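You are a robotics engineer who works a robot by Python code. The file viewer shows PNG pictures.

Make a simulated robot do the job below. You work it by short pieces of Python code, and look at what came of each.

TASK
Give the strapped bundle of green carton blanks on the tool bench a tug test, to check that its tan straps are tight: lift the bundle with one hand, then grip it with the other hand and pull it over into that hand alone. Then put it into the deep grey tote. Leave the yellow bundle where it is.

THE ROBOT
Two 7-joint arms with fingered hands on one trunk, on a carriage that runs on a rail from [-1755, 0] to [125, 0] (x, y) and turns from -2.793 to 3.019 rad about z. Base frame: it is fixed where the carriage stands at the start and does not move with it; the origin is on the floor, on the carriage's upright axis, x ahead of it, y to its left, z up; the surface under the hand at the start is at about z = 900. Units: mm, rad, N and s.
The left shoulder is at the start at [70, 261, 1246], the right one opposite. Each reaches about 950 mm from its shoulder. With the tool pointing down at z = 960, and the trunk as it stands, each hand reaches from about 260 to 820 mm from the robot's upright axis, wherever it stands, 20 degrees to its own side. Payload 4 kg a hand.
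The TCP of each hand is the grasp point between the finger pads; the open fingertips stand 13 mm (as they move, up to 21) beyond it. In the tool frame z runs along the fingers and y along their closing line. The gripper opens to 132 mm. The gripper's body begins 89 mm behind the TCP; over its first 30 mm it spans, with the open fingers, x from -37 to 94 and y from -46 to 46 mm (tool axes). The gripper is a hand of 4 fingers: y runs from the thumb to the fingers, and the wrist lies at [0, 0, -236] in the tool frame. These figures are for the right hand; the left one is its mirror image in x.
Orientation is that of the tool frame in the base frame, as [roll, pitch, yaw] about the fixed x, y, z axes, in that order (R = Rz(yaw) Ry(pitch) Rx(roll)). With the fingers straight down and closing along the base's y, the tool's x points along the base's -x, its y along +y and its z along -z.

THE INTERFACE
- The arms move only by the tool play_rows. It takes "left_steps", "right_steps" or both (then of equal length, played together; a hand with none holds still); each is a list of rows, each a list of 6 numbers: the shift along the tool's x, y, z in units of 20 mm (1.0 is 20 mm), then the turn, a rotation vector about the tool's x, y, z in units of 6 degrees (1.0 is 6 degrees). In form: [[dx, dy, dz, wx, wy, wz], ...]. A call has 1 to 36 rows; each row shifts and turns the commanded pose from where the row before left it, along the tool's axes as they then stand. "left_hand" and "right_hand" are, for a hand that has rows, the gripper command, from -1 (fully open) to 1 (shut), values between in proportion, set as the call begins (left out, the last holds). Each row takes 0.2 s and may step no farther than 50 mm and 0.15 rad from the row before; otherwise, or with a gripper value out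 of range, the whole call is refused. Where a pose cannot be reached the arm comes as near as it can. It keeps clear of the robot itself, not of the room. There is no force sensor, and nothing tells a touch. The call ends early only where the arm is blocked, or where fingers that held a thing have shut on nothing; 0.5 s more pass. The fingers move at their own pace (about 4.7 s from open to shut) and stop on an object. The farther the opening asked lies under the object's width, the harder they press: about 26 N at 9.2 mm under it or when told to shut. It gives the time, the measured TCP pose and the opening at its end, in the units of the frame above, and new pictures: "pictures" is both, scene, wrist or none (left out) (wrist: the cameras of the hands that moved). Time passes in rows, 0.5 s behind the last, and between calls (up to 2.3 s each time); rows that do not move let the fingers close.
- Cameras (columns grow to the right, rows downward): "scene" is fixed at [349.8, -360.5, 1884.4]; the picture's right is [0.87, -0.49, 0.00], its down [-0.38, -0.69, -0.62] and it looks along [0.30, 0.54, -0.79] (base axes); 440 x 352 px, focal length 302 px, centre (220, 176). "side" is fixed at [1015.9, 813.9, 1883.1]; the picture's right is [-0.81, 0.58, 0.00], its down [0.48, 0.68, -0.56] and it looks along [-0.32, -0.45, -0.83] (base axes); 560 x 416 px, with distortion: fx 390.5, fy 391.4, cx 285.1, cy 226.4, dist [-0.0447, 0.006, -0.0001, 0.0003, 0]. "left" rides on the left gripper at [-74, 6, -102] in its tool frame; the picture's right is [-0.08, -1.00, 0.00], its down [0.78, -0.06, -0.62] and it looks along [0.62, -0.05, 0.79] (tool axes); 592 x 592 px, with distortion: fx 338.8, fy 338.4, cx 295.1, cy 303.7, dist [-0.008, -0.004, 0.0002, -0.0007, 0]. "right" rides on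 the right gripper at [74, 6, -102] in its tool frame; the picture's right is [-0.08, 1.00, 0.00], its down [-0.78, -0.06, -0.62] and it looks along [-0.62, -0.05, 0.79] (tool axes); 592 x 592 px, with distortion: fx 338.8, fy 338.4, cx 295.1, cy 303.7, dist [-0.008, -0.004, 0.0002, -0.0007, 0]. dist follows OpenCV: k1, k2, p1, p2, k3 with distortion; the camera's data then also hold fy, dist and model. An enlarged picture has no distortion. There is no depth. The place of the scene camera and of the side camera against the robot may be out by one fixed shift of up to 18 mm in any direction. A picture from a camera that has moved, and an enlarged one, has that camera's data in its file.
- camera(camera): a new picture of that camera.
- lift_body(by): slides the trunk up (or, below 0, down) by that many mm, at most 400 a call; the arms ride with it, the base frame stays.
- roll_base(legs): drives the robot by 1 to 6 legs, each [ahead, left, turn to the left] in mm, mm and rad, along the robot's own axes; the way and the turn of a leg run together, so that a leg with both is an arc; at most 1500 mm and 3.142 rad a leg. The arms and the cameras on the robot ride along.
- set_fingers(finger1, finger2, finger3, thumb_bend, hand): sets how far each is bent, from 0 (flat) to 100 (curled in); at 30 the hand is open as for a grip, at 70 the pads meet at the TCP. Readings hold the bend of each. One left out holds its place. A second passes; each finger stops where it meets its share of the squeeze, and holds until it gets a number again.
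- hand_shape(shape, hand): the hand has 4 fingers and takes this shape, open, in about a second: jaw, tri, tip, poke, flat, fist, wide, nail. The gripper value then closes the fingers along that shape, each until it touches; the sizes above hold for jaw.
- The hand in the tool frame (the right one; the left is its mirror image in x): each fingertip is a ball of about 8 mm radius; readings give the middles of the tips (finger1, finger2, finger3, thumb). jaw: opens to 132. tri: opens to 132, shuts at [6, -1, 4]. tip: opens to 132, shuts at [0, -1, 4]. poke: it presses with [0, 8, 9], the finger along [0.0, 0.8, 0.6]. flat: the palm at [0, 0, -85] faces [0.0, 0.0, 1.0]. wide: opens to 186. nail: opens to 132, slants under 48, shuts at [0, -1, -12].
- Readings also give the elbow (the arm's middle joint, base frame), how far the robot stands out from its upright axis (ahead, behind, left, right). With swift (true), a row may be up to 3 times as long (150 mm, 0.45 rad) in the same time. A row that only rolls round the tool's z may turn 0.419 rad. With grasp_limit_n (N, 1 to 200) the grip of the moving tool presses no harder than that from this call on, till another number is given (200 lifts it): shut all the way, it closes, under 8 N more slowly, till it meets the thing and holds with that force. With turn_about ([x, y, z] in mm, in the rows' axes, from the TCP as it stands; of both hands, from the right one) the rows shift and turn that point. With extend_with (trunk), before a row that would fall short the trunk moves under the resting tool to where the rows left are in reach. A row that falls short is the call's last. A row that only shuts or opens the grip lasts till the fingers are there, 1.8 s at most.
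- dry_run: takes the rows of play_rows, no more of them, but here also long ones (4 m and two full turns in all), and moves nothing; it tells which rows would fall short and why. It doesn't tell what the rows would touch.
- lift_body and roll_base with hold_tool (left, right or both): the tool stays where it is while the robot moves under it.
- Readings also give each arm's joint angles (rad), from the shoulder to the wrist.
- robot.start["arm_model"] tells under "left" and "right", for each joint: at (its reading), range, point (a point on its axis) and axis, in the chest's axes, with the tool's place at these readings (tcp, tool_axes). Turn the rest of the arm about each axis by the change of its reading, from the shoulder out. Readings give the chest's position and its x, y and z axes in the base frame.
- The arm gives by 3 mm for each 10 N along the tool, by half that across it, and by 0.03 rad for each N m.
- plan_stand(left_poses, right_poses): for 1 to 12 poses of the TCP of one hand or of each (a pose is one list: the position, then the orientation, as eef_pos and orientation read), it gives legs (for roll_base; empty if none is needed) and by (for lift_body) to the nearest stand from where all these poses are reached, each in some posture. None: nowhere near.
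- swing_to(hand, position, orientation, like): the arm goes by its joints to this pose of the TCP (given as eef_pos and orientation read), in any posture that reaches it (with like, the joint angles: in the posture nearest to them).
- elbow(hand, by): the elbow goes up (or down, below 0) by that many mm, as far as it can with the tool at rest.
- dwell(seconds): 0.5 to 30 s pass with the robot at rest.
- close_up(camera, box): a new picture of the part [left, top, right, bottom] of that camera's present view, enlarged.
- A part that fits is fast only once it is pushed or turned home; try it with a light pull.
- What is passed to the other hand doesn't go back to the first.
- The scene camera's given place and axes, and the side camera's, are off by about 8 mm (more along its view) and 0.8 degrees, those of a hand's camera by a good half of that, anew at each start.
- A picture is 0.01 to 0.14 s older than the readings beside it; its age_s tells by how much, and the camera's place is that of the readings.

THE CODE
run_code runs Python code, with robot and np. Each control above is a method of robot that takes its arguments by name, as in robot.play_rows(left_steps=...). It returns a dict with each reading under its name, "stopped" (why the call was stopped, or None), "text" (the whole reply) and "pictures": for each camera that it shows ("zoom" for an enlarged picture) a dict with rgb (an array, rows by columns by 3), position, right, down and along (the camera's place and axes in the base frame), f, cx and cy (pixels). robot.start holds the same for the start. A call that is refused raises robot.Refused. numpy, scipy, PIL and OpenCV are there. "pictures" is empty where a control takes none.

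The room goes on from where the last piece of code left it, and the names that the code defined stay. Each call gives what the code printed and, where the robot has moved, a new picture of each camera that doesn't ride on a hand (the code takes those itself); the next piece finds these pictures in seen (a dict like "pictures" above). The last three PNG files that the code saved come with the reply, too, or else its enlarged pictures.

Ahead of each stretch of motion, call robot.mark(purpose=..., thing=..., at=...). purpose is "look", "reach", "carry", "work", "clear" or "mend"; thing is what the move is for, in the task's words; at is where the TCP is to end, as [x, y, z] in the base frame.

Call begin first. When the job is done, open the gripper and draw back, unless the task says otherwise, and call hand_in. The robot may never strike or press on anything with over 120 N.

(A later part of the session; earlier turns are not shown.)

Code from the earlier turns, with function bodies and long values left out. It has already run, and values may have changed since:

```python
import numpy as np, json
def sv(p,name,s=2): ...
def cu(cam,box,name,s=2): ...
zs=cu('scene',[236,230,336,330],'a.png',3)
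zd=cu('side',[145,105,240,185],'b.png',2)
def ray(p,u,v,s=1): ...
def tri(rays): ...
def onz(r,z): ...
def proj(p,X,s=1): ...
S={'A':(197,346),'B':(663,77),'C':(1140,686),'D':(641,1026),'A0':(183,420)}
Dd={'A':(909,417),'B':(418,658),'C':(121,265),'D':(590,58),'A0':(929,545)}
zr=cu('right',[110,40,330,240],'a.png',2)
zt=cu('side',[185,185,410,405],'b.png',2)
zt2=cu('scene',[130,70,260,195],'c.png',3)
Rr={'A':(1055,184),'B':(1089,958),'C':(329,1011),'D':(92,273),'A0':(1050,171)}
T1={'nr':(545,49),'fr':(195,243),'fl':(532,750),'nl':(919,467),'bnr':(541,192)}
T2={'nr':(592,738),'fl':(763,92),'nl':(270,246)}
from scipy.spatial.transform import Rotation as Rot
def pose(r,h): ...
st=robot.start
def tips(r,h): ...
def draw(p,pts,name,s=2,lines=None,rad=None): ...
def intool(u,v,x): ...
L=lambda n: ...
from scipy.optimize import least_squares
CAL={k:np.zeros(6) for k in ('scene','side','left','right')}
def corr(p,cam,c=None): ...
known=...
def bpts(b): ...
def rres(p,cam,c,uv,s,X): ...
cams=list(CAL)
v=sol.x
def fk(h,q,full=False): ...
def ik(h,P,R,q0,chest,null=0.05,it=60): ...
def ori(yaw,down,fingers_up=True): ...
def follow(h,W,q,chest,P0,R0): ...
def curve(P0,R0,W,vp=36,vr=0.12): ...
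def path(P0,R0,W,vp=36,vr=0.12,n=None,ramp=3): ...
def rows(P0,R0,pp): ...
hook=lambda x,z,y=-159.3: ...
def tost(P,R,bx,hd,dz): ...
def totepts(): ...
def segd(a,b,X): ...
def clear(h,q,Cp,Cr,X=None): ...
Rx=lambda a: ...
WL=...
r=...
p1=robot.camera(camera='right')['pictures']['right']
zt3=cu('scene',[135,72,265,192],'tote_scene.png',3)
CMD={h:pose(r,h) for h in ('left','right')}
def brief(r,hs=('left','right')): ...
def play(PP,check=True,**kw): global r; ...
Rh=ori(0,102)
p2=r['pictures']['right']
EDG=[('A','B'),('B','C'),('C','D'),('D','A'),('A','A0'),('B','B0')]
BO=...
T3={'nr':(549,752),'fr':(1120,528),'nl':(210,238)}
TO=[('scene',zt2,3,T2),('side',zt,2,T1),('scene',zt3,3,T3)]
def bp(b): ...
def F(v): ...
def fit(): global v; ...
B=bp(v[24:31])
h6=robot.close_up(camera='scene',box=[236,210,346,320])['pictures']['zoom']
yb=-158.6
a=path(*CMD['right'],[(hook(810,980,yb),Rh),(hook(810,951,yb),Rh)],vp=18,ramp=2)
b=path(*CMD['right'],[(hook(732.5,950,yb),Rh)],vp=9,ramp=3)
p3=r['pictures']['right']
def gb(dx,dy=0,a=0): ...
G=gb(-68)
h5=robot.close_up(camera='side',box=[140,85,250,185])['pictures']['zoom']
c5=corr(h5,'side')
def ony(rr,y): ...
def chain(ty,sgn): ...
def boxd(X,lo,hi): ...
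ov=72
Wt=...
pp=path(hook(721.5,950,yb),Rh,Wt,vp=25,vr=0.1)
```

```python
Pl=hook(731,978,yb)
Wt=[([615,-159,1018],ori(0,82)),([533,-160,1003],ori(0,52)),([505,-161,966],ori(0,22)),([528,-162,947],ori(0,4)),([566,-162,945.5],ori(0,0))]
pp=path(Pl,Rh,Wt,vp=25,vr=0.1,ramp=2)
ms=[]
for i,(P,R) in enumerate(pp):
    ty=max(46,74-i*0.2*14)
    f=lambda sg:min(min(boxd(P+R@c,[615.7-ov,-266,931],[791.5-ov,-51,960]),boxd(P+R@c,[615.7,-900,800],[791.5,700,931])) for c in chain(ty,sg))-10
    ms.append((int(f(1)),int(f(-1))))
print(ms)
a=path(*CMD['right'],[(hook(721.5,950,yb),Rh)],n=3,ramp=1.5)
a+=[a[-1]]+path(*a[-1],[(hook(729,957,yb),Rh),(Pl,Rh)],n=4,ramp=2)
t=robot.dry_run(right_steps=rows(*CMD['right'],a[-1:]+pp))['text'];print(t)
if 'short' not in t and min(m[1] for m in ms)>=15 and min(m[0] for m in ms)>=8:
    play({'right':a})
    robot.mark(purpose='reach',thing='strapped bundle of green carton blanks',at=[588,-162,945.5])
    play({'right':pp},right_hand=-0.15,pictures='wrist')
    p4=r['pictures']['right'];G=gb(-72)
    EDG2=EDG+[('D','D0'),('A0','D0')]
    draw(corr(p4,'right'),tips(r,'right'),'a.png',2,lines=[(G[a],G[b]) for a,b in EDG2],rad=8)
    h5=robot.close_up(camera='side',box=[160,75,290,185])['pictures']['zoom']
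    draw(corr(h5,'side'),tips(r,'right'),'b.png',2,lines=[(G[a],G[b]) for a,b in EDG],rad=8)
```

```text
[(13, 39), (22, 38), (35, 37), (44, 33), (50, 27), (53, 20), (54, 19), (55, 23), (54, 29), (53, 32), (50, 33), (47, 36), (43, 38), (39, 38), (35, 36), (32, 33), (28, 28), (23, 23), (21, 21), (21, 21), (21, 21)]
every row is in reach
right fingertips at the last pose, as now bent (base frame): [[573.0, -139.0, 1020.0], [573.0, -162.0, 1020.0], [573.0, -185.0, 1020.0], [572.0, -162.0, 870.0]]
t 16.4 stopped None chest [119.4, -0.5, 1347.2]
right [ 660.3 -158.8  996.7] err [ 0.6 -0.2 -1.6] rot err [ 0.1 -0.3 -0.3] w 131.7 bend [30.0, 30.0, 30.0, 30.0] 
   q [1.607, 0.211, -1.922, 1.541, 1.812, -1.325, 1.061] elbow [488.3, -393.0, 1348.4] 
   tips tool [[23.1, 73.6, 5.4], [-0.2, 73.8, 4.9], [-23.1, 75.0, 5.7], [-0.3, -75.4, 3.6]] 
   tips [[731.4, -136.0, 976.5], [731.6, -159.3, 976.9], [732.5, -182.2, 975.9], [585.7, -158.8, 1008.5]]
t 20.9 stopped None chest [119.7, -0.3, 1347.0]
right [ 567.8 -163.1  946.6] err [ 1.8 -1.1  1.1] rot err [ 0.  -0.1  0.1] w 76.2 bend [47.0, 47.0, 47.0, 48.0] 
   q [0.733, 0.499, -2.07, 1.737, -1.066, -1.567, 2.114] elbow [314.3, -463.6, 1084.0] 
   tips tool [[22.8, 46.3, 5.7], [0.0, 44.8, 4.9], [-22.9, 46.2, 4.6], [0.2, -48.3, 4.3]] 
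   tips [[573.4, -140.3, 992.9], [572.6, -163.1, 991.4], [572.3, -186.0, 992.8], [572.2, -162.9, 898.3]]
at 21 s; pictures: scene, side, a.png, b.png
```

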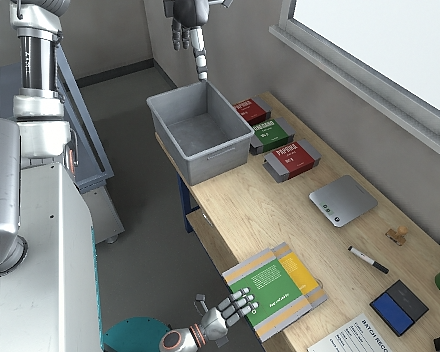

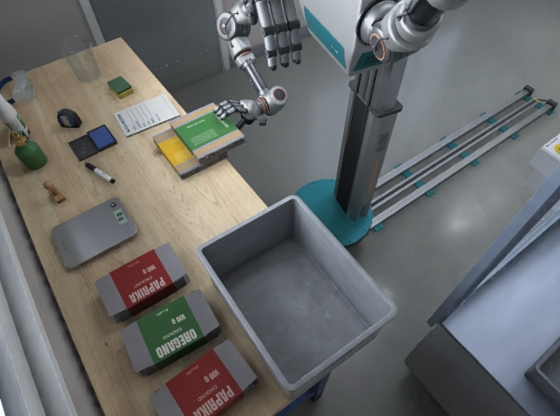

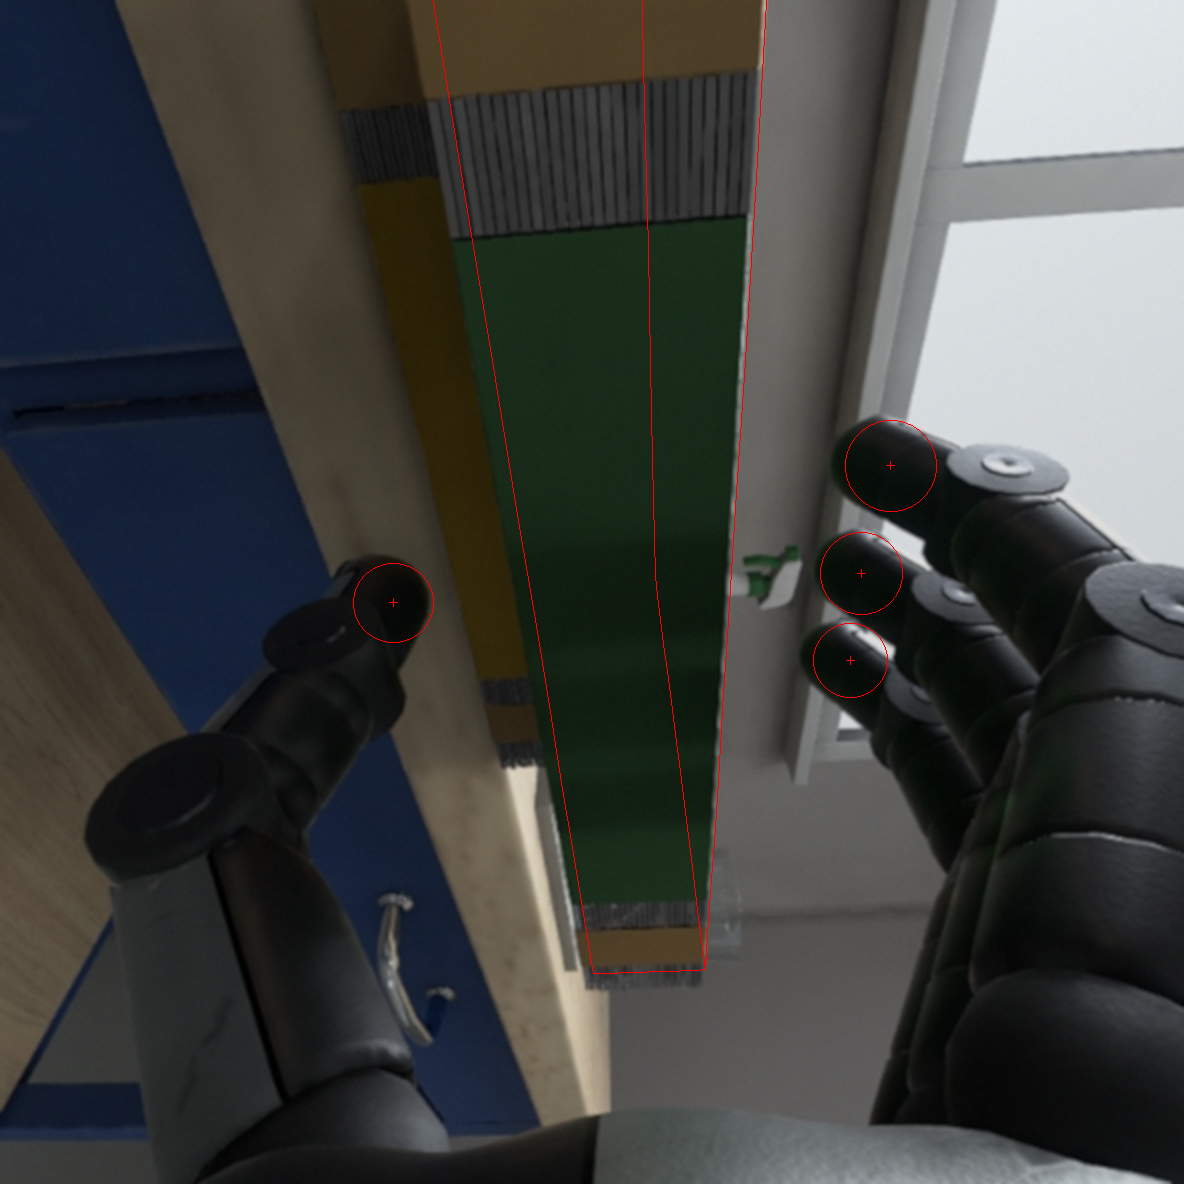

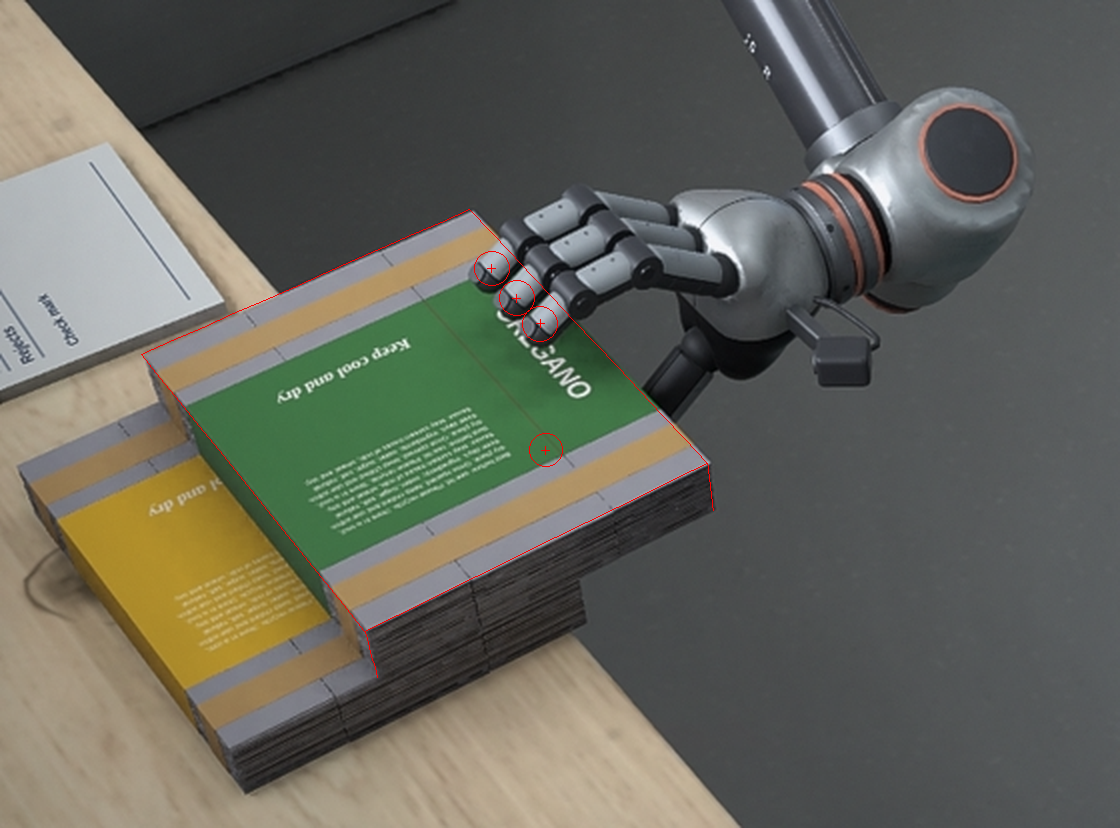

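```python
c4=corr(p4,'right')
print('yellow',ony(ray(c4,360,184,2),B['Ag'][1]),ony(ray(c4,479,678,2),B['Dg'][1]),'green',ony(ray(c4,452,240,2),B['Ag'][1]),ony(ray(c4,748,215,2),B['Ag'][1]))
def intool2(p,rr,h,u,w,x,s=2):
    P,R=pose(rr,h); o,d=ray(p,u,w,s); o=R.T@(o-P); d=R.T@d; return o+d*(x-o[0])/d[0]
print('bend47 f1 DIP',intool2(c4,r,'right',1008,463,34),'PIP',intool2(c4,r,'right',1180,602,35),'thumb',intool2(c4,r,'right',320,632,12),intool2(c4,r,'right',170,793,13))
c0=corr(st['pictures']['right'],'right')
print('bend30 f1 DIP',intool2(c0,st,'right',1113,466,34),'PIP',intool2(c0,st,'right',1175,603,35),'thumb',intool2(c0,st,'right',207,637,12),intool2(c0,st,'right',198,781,13))
a=path(*CMD['right'],[([592,-161,944.5],ori(0,0))],n=5,ramp=2)
a+=[a[-1]]*6
play({'right':a},right_hand=1,pictures='wrist')
p5=r['pictures']['right']
draw(corr(p5,'right'),tips(r,'right'),'a.png',2,lines=[(G[a],G[b]) for a,b in EDG2],rad=8)
h5=robot.close_up(camera='side',box=[160,75,290,185])['pictures']['zoom']
draw(corr(h5,'side'),tips(r,'right'),'b.png',2,lines=[(G[a],G[b]) for a,b in EDG],rad=8)
```

```text
yellow [602.9 -94.  903. ] [ 612.4 -223.3  899.6] green [539.  -94.  929.7] [539.  -94.  958.6]
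bend47 f1 DIP [ 34.   52.7 -16.8] PIP [ 35.   53.9 -49.9] thumb [ 12.  -52.3 -18.3] [ 13.  -61.3 -50.5]
bend30 f1 DIP [ 34.   66.1 -21.6] PIP [ 35.   54.3 -50.9] thumb [ 12.  -66.5 -19.1] [ 13.  -53.5 -49. ]
t 23.6 stopped None chest [119.6, -0.2, 1347.0]
right [ 595.7 -160.6  944.9] err [3.7 0.4 0.4] rot err [-0.   0.   0.1] w 25.9 bend [63.0, 63.0, 63.0, 62.0] 
   q [0.754, 0.483, -2.039, 1.695, -1.037, -1.515, 2.128] elbow [322.8, -462.4, 1085.3] 
   tips tool [[22.8, 19.7, 4.7], [0.2, 20.4, 5.1], [-23.1, 19.7, 4.2], [-0.5, -21.9, 3.2]] 
   tips [[600.4, -137.8, 964.6], [600.8, -160.4, 965.3], [599.9, -183.7, 964.6], [598.9, -161.1, 923.0]]
at 24 s; pictures: scene, side, a.png, b.png
```

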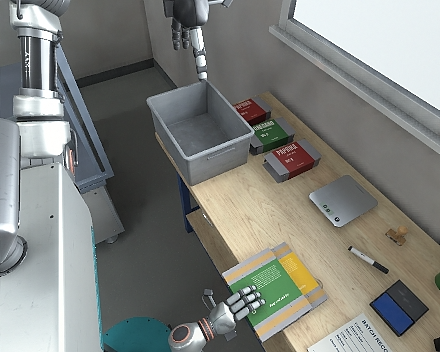

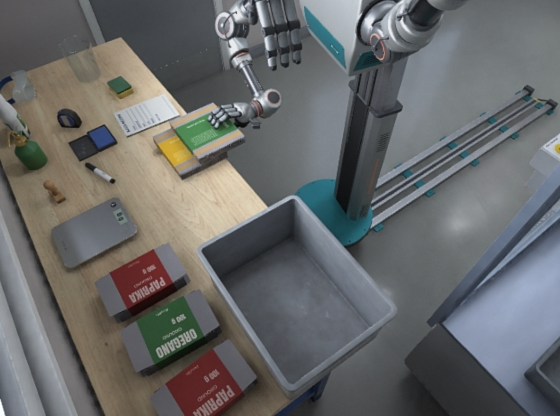

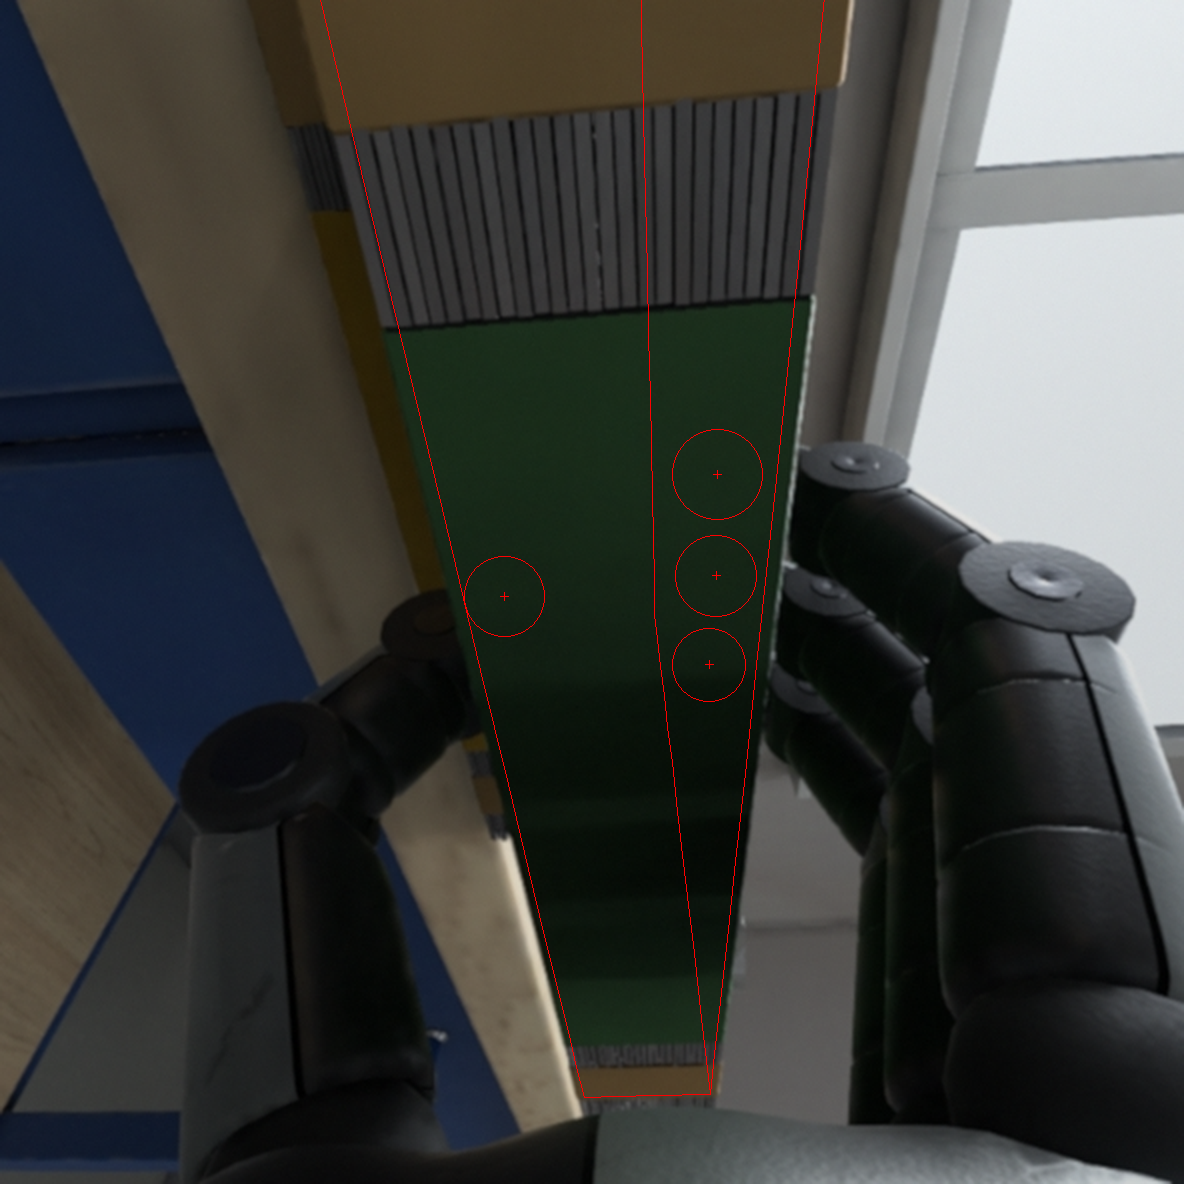

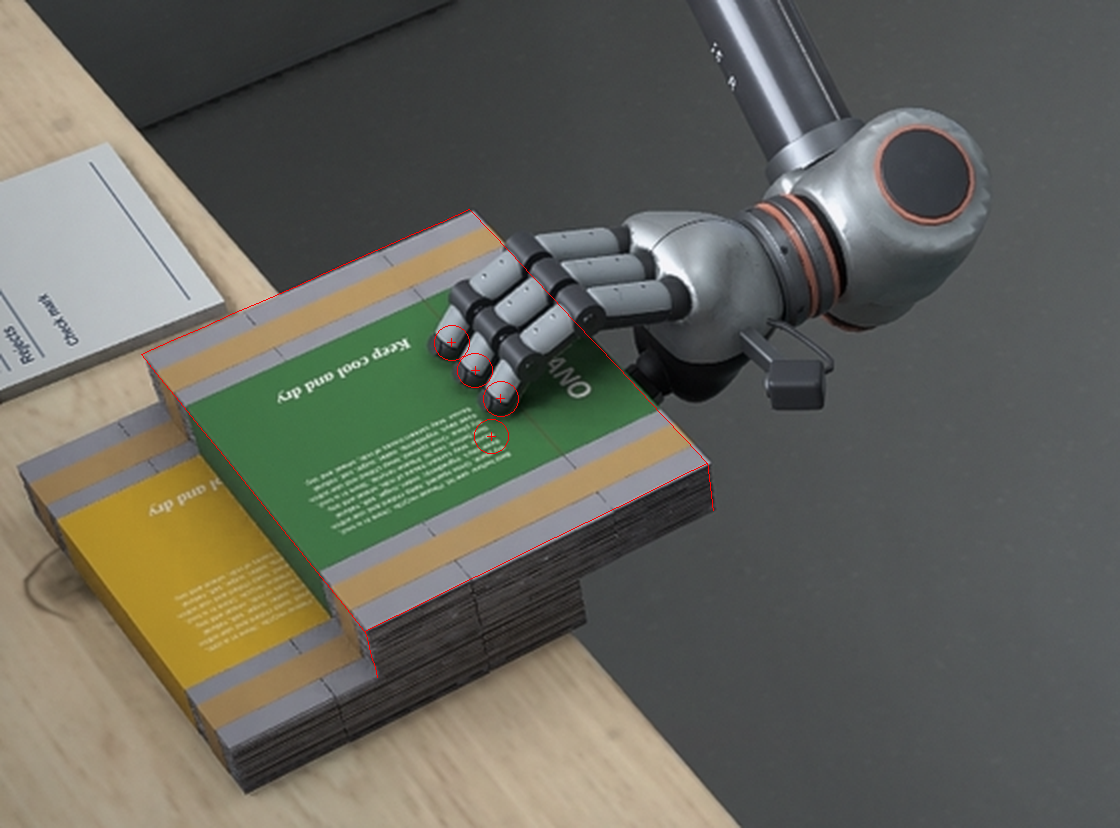

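```python
c5h=corr(p5,'right')
print('bend63 f1 DIP',intool2(c5h,r,'right',855,464,34),'PIP',intool2(c5h,r,'right',1046,579,35),'thumb',intool2(c5h,r,'right',435,621,12),intool2(c5h,r,'right',258,759,13))
robot.mark(purpose='carry',thing='strapped bundle of green carton blanks',at=[625,-162,1090])
a=path(*CMD['right'],[([593,-161,982],ori(0,0))],vp=8,ramp=2)
play({'right':a},pictures='wrist')
p6=r['pictures']['right']
G={k:x+[1,0,37.5] for k,x in gb(-72).items()}
draw(corr(p6,'right'),tips(r,'right'),'a.png',2,lines=[(G[a],G[b]) for a,b in EDG2],rad=8)
h5=robot.close_up(camera='side',box=[160,75,290,185])['pictures']['zoom']
draw(corr(h5,'side'),tips(r,'right'),'b.png',2,lines=[(G[a],G[b]) for a,b in EDG],rad=8)
```

```text
bend63 f1 DIP [ 34.   35.7 -16.2] PIP [ 35.   46.4 -46.5] thumb [ 12.  -29.2 -18.9] [ 13.  -47.4 -47. ]
t 25.4 stopped None chest [120.0, 0.0, 1347.5]
right [ 596.8 -161.9  982.4] err [ 3.8 -0.9  0.4] rot err [0.2 0.2 0.1] w 25.9 bend [63.0, 63.0, 63.0, 61.0] 
   q [0.794, 0.517, -2.023, 1.815, -1.007, -1.525, 2.047] elbow [327.1, -471.0, 1101.6] 
   tips tool [[22.4, 19.0, 4.9], [-0.9, 18.6, 4.5], [-23.2, 19.3, 4.6], [-0.1, -22.7, 3.3]] 
   tips [[601.7, -139.5, 1001.5], [601.4, -162.8, 1001.0], [601.5, -185.1, 1001.6], [600.0, -161.9, 959.7]]
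at 25 s; pictures: scene, side, a.png, b.png
```

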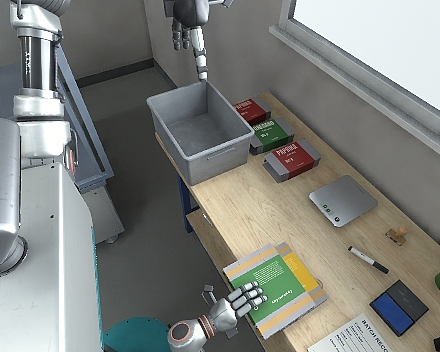

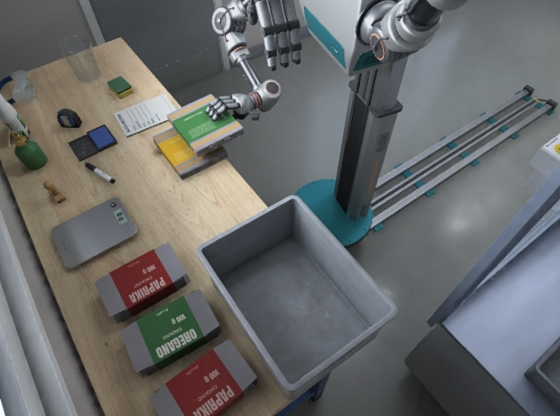

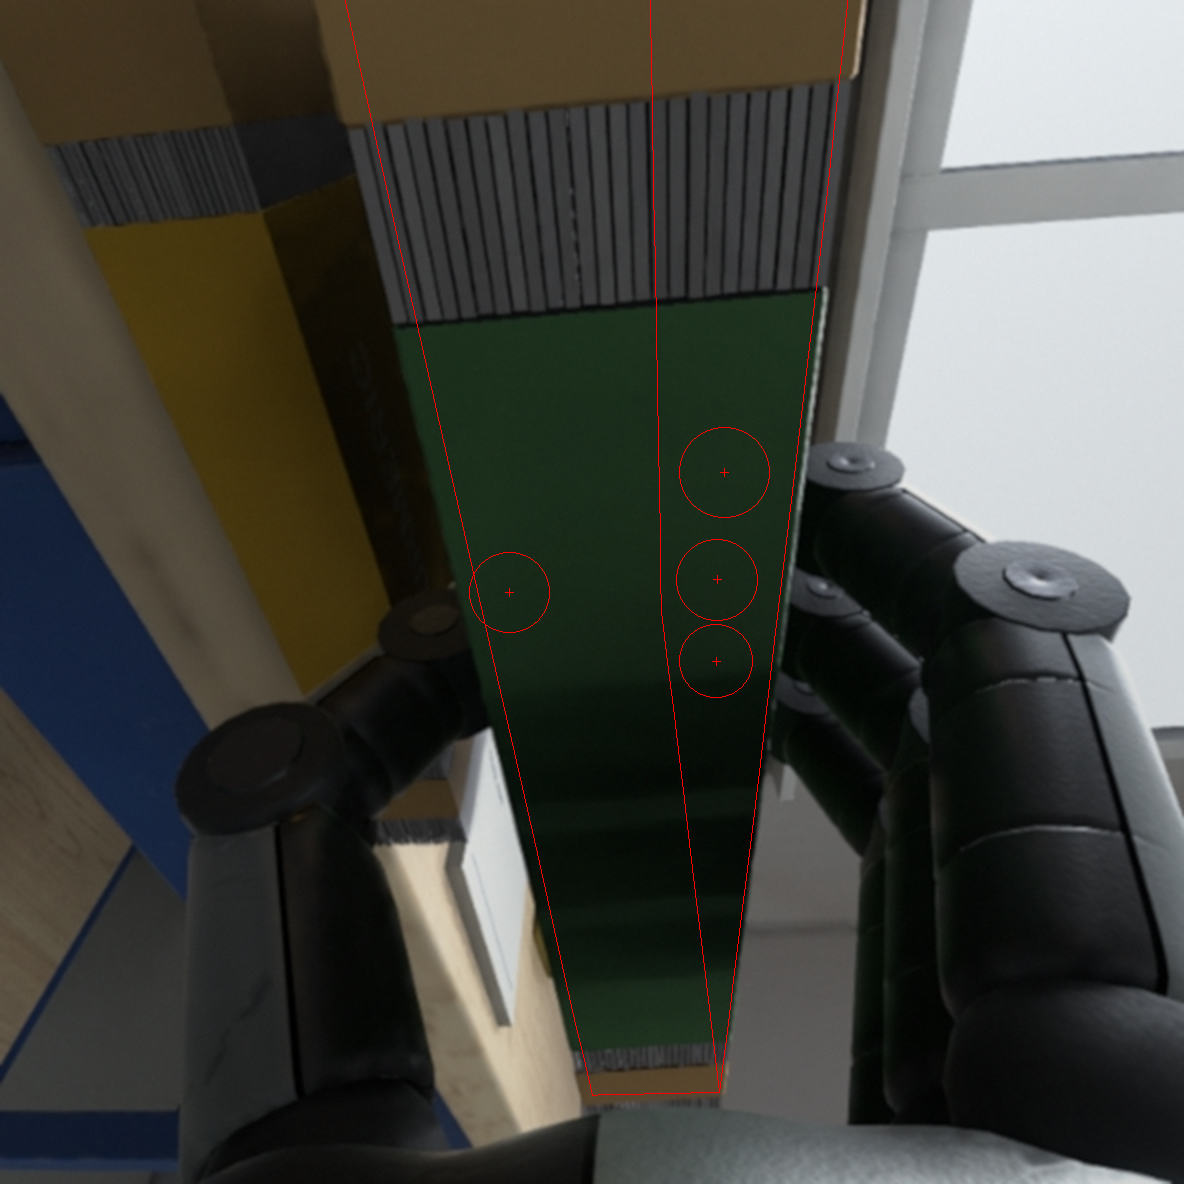

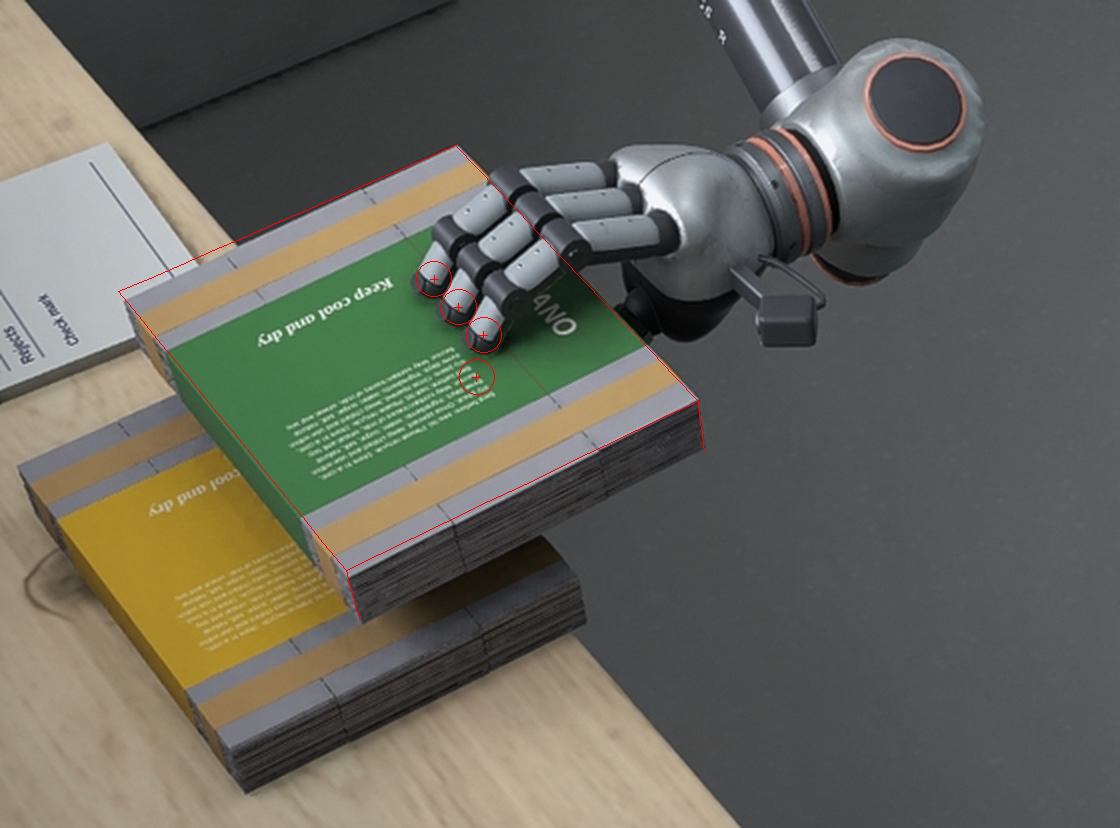

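```python
CMD['right']=(CMD['right'][0]+[3.3,-0.5,0.4],CMD['right'][1])
CMD['left']=pose(r,'left')
PR=np.array([625,-162,1090.]);RR=Rx(35)@ori(0,0)
RL=ori(-90,35,False)
Cb=PR+RR@np.array([3,-2,35.5]); print(Cb)
PLg=Cb-RL[:,2]*50; PLp=Cb-RL[:,2]*150; print(PLg,PLp)
rest=[(PLg,RL)]+[(np.array(w[1],float),w[2]) for w in WL[1:]]
for name,W in dict(direct=[(PLp,RL)],bow1=[([655,190,1290],ori(-95,58,False)),(PLp,RL)],bow2=[([665,290,1330],ori(-97,68,False)),([675,160,1215],ori(-92,46,False)),(PLp,RL)]).items():
    pp=path(*CMD['left'],W)
    print(name,len(pp),robot.dry_run(left_steps=rows(*CMD['left'],pp+rest))['text'])
```

```text
[ 660.5 -158.4 1090.1]
[ 660.5 -117.4 1118.8] [ 660.5  -35.5 1176.1]
direct 15 left hand would fall short: row 16, 22 (row 16: joint 1, 2, 7 at its end (1 is at the shoulder); short by 21.0 mm and 0.017 rad; another posture of the arm reaches the last pose; with extend_with the robot looks for a place from which the rows are in reach)
left fingertips at the last pose, as now bent (base frame): [[780.0, 616.0, 1108.0], [757.0, 616.0, 1108.0], [734.0, 616.0, 1108.0], [757.0, 471.0, 1145.0]]
bow1 17 left hand would fall short: row 18, 23, 24 (row 18: joint 1 at its end (1 is at the shoulder); short by 36.0 mm and 0.0 rad; another posture of the arm reaches the last pose; with extend_with the robot looks for a place from which the rows are in reach)
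left fingertips at the last pose, as now bent (base frame): [[780.0, 616.0, 1108.0], [757.0, 616.0, 1108.0], [734.0, 616.0, 1108.0], [757.0, 470.0, 1145.0]]
bow2 19 left hand would fall short: row 20, 25, 26 (row 20: joint 1 at its end (1 is at the shoulder); short by 42.0 mm and 0.0 rad; another posture of the arm reaches the last pose; with extend_with the robot looks for a place from which the rows are in reach)
left fingertips at the last pose, as now bent (base frame): [[780.0, 616.0, 1108.0], [757.0, 616.0, 1108.0], [734.0, 616.0, 1108.0], [757.0, 471.0, 1145.0]]
at 25 s; pictures: scene, side
```

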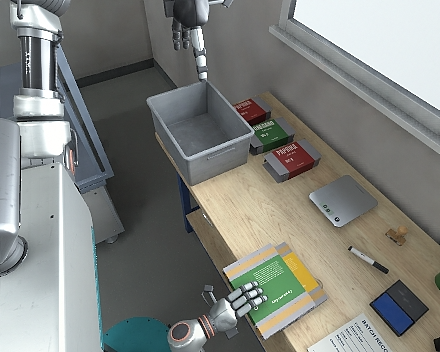

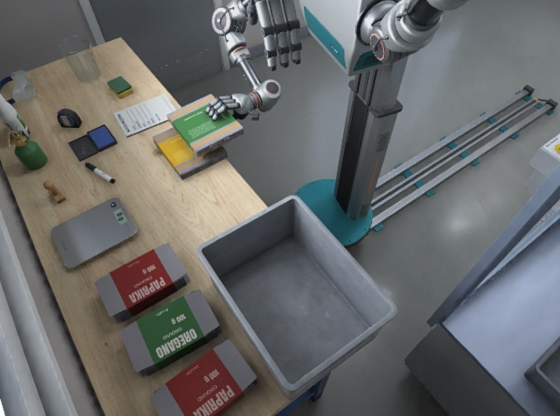

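```python
Cp=np.array(r['chest position']);Cr=np.array(r['chest axes']).T
qL=np.array(r['left_joint angles']);P0=CMD['left'][0]
for back in (150,200,260,320):
  Pt=Cb-RL[:,2]*back
  for q0 in ([0.2,1.1,-0.3,1.9,-1.0,0.9,-0.9],[0.6,1.0,-0.7,1.9,-1.1,0.9,-0.8],[1.1,0.9,-1.2,1.8,-1.3,0.9,-0.7],[1.6,0.9,-1.6,1.8,-1.4,0.6,-0.6]):
    q,e,er,el=ik('left',Cr.T@(Pt-Cp),Cr.T@RL,q0,np.zeros(3),null=0)
    X=np.array([Cr@fk('left',qL+(q-qL)*t)[0]+Cp for t in np.linspace(0,1,21)])
    dev=max(segd(P0,Pt,x[None]) for x in X)
    cl=min(min(clear('left',qL+(q-qL)*t,Cp,Cr)[0].values()) for t in np.linspace(0,1,11))
    print(back,np.round(q,2).tolist(),'e %.1f dev %.0f sink %.0f clear %d'%(e,dev,Pt[2]-X[:,2].min(),cl),Cr@el+Cp)
```

```text
150 [0.88, 0.76, -0.79, 1.83, -1.48, 1.1, -0.61] e 0.0 dev 259 sink 20 clear 56 [ 519.4  429.7 1182.7]
150 [0.95, 0.81, -0.9, 1.83, -1.42, 1.02, -0.62] e 0.0 dev 257 sink 16 clear 71 [ 523.3  440.5 1203.2]
150 [1.13, 0.88, -1.17, 1.83, -1.29, 0.86, -0.66] e 0.0 dev 254 sink 7 clear 104 [ 530.3  457.1 1247.9]
150 [1.42, 0.94, -1.58, 1.85, -1.08, 0.66, -0.78] e 0.0 dev 248 sink -0 clear 124 [ 537.2  467.3 1310.3]
200 [0.88, 0.85, -0.72, 1.86, -1.39, 1.15, -0.63] e 0.0 dev 234 sink 16 clear 76 [ 507.7  457.3 1197.9]
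200 [0.95, 0.9, -0.84, 1.86, -1.33, 1.07, -0.65] e 0.0 dev 233 sink 13 clear 92 [ 509.1  468.5 1218.4]
200 [1.14, 0.98, -1.12, 1.87, -1.2, 0.92, -0.71] e 0.0 dev 231 sink 5 clear 125 [ 511.4  486.2 1263.5]
200 [1.45, 1.04, -1.54, 1.89, -1.0, 0.74, -0.83] e 0.0 dev 229 sink -0 clear 150 [ 513.1  497.2 1321.7]
260 [0.87, 0.95, -0.63, 1.87, -1.28, 1.22, -0.68] e 0.0 dev 207 sink 11 clear 102 [ 491.5  486.8 1216.7]
260 [0.94, 1.0, -0.75, 1.87, -1.22, 1.15, -0.7] e 0.0 dev 206 sink 8 clear 118 [ 489.9  498.3 1237.3]
260 [1.15, 1.1, -1.06, 1.88, -1.09, 1.0, -0.78] e 0.0 dev 206 sink 3 clear 152 [ 486.4  516.4 1282.4]
260 [1.48, 1.16, -1.5, 1.9, -0.91, 0.85, -0.9] e 0.0 dev 209 sink -0 clear 174 [ 482.4  527.1 1333.9]
320 [0.87, 1.04, -0.55, 1.85, -1.17, 1.3, -0.72] e 0.0 dev 183 sink 7 clear 129 [ 474.5  511.8 1235.9]
320 [0.94, 1.1, -0.67, 1.85, -1.11, 1.23, -0.76] e 0.0 dev 182 sink 5 clear 145 [ 469.8  523.1 1256.3]
320 [1.17, 1.2, -1.01, 1.87, -0.98, 1.09, -0.85] e 0.0 dev 185 sink 2 clear 179 [ 460.6  540.7 1300.6]
320 [1.52, 1.26, -1.46, 1.89, -0.83, 0.97, -0.95] e 0.0 dev 194 sink -0 clear 204 [ 452.6  550.  1343.9]
at 25 s; pictures: none, as the robot has not moved
```

```python
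a=path(*CMD['right'],[([605,-162,1030],Rx(10)@ori(0,0)),(PR,RR)],vp=16,vr=0.075,ramp=3)
play({'right':a})
robot.mark(purpose='reach',thing='strapped bundle of green carton blanks',at=[float(x) for x in PLg])
Pt=Cb-RL[:,2]*320
q,e,er,el=ik('left',Cr.T@(Pt-Cp),Cr.T@RL,[1.1,1.17,-0.92,1.86,-1.0,1.12,-0.82],np.zeros(3),null=0)
if r['right_grip_width']>22:
    r=robot.swing_to(hand='left',position=[float(x) for x in Pt],orientation=[float(x) for x in Rot.from_matrix(RL).as_euler('xyz')],like=[float(x) for x in q])
    CMD['left']=(Pt,RL); brief(r)
def box(C,R):
    # R: bundle axes (x across 176, y along 215, z up)
    P={}
    for k,(i,j) in dict(A=(-1,1),B=(1,1),C=(1,-1),D=(-1,-1)).items():
        P[k]=C+R@np.array([i*87.9,j*107.7,14.6]);P[k+'0']=C+R@np.array([i*87.9,j*107.7,-14.6]);P[k+'g']=C+R@np.array([i*87.9,j*107.7*.6,14.6])
    return P
EDG3=EDG+[('C','C0'),('D','D0'),('A0','B0'),('B0','C0'),('C0','D0'),('D0','A0')]
G=box(Cb,Rx(35))
p7=robot.camera(camera='left')['pictures']['left']
draw(corr(p7,'left'),tips(r,'right')+tips(r,'left'),'a.png',2,lines=[(G[a],G[b]) for a,b in EDG3],rad=8)
h7=robot.close_up(camera='scene',box=[190,165,330,305])['pictures']['zoom']
draw(corr(h7,'scene'),tips(r,'right')+tips(r,'left'),'b.png',3,lines=[(G[a],G[b]) for a,b in EDG3],rad=8)
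h8=robot.close_up(camera='side',box=[130,40,270,160])['pictures']['zoom']
draw(corr(h8,'side'),tips(r,'right')+tips(r,'left'),'c.png',2,lines=[(G[a],G[b]) for a,b in EDG3],rad=8)
```

```text
t 28.1 stopped None chest [120.0, 0.1, 1347.9]
right [ 623.8 -160.9 1088.3] err [-1.2  1.1 -1.7] rot err [-0.2 -0.2 -0.1] w 25.5 bend [63.0, 63.0, 63.0, 61.0] 
   q [0.836, 0.564, -1.827, 2.049, -0.899, -1.473, 2.395] elbow [335.8, -487.8, 1119.7] 
   tips tool [[22.4, 19.0, 4.9], [-0.9, 18.6, 4.5], [-23.2, 19.3, 4.6], [-0.1, -22.7, 3.3]] 
   tips [[628.6, -153.4, 1116.7], [628.2, -172.3, 1103.1], [628.4, -191.0, 1090.9], [627.2, -148.0, 1069.6]]
t 31.3 stopped None chest [119.9, 0.1, 1347.7]
left [ 660.5  103.6 1273.8] err [ 0.  -0.1  0.2] rot err [0.2 0.  0.1] w 132.1 bend [30.0, 30.0, 30.0, 30.0] 
   q [1.15, 1.192, -0.976, 1.866, -0.991, 1.103, -0.833] elbow [463.2, 540.5, 1296.9] 
   tips tool [[-22.9, 73.2, 5.0], [0.5, 74.3, 5.3], [23.2, 74.2, 4.9], [-0.6, -75.5, 4.5]] 
   tips [[683.3, 141.8, 1211.1], [659.9, 142.1, 1210.0], [637.2, 142.3, 1210.3], [661.2, 56.4, 1332.9]]
right [ 622.4 -161.  1088.2] err [-2.6  1.  -1.8] rot err [-0.   0.1  0.1] w 25.4 bend [63.0, 63.0, 63.0, 61.0] 
   q [0.831, 0.565, -1.822, 2.051, -0.901, -1.468, 2.396] elbow [332.9, -487.2, 1117.8] 
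   tips tool [[22.4, 19.0, 4.9], [-0.9, 18.6, 4.5], [-23.2, 19.3, 4.6], [-0.1, -22.7, 3.3]] 
   tips [[627.3, -153.5, 1116.6], [626.9, -172.4, 1102.9], [627.0, -191.1, 1090.7], [625.7, -148.1, 1069.5]]
at 31 s; pictures: scene, side, a.png, b.png, c.png
```

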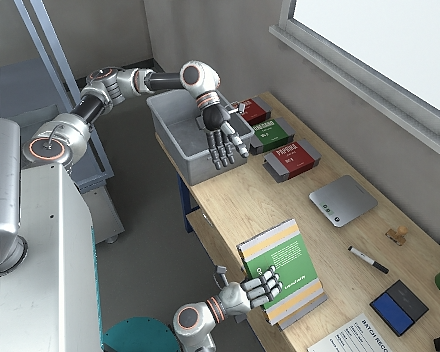

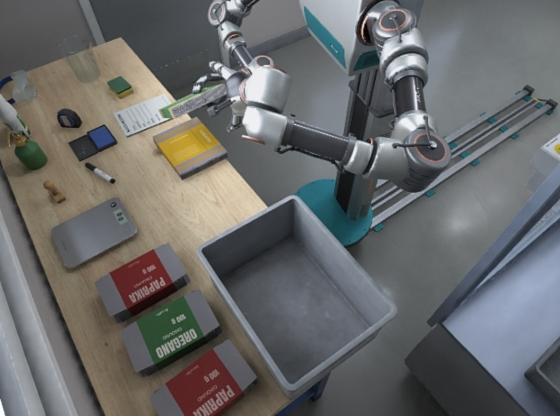

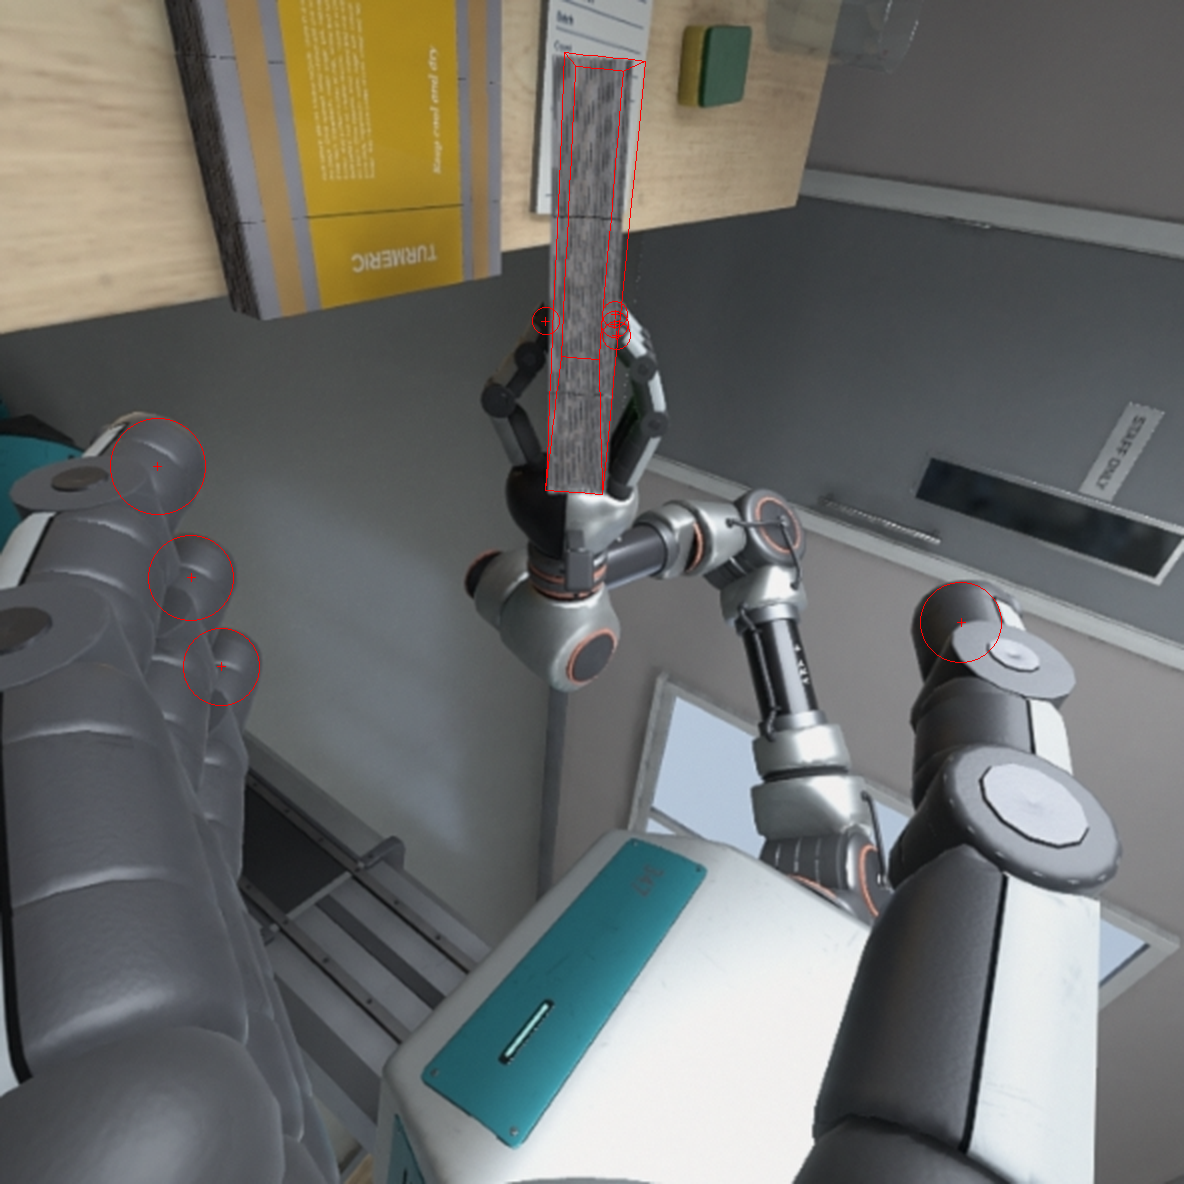

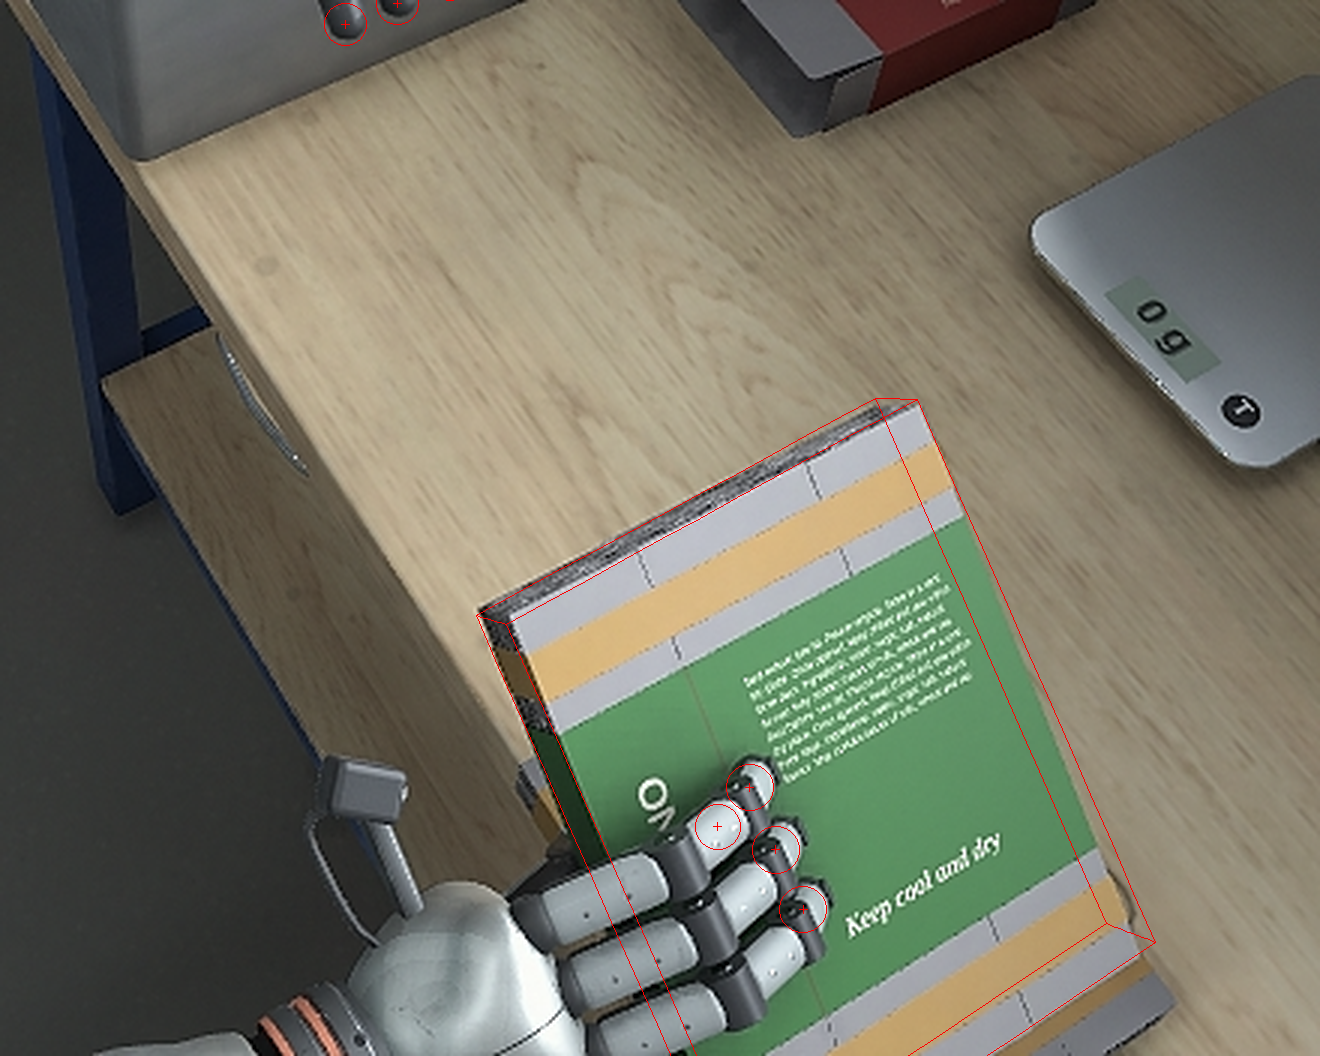

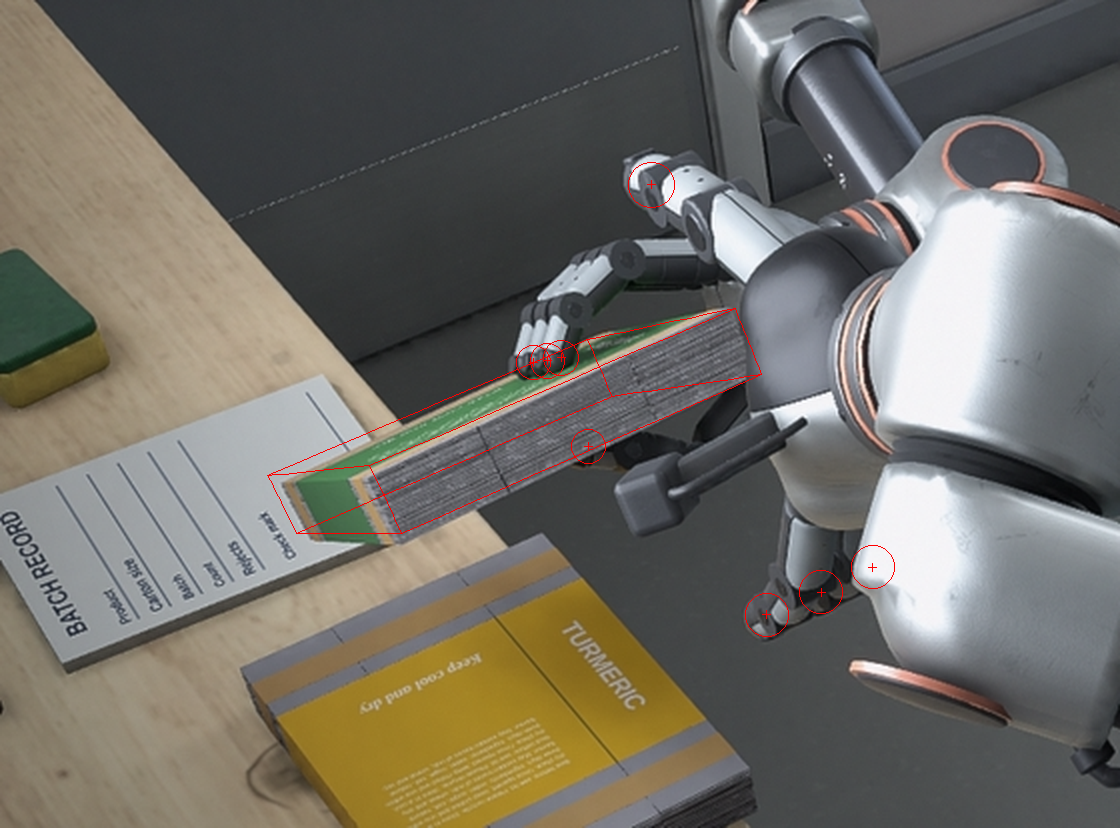

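```python
def fitbox(obs,C0,R0):
    def f(x):
        G=box(x[:3],Rot.from_rotvec(x[3:]).as_matrix()@R0); o=[]
        for cam,p,s,O in obs:
            for k in O: o+=list(rres(p,cam,CAL[cam],O[k],s,G[k]))
        return o
    s=least_squares(f,np.r_[C0,0,0,0]); R=Rot.from_rotvec(s.x[3:]).as_matrix()@R0
    print('box',s.x[:3],Rot.from_matrix(R).as_euler('xyz',degrees=True),'rms',np.sqrt(np.mean(s.fun**2)*3))
    return s.x[:3],R
obs=[('left',p7,2,dict(A=(604,494),A0=(546,491),B=(634,62),B0=(554,55))),
('scene',h7,3,dict(A=(508,617),A0=(477,609),B=(915,404),B0=(875,404),Ag=(558,732),Bg=(964,515),Cg=(1097,847),C=(1140,957))),
('side',h8,2,dict(A=(736,309),B=(369,475),B0=(400,543),C=(281,484),C0=(310,541),D=(601,333)))]
Cb,Rb=fitbox(obs,Cb,Rx(35))
print('yellow by left cam',onz(ray(corr(p7,'left'),264,320,2),931),onz(ray(corr(p7,'left'),501,273,2),931))
RLg=np.column_stack([-Rb[:,0],-Rb[:,2],-Rb[:,1]]); print(np.linalg.det(RLg),np.degrees(Rot.from_matrix(RLg@RL.T).as_rotvec()))
print('right tips in bundle',[Rb.T@(t-Cb) for t in tips(r,'right')])
PLg=Cb+Rb@np.array([2,48,-1]);print(PLg)
print('left tips in bundle',[Rb.T@(PLg+RLg@np.array(t)-Cb) for t in ([-23,20,5],[0,20,5],[23,20,5],[0,-22,4])])
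rest=[(PLg,RLg)]+[(np.array(w[1],float),w[2]) for w in WL[1:]]
print(robot.dry_run(left_steps=rows(*CMD['left'],rest))['text'])
```

```text
box [ 658.1 -157.4 1088.1] [35.3  2.2 -0.6] rms 1.1319702006035859
yellow by left cam [613. -53. 931.] [ 612.5 -267.   931. ]
1.0000000000000002 [ 0.3  2.2 -0.6]
right tips in bundle [array([-31.9,  18.7,  20.2]), array([-31.6,  -4.6,  20. ]), array([-30.8, -26.9,  20.8]), array([-31.8,  -4.1, -21.4])]
[ 661.6 -117.7 1114.9]
left tips in bundle [array([ 25.,  43., -21.]), array([  2.,  43., -21.]), array([-21.,  43., -21.]), array([ 2., 44., 21.])]
every row is in reach
left fingertips at the last pose, as now bent (base frame): [[780.0, 616.0, 1107.0], [757.0, 616.0, 1107.0], [734.0, 616.0, 1107.0], [757.0, 470.0, 1145.0]]
at 31 s; pictures: scene, side
```

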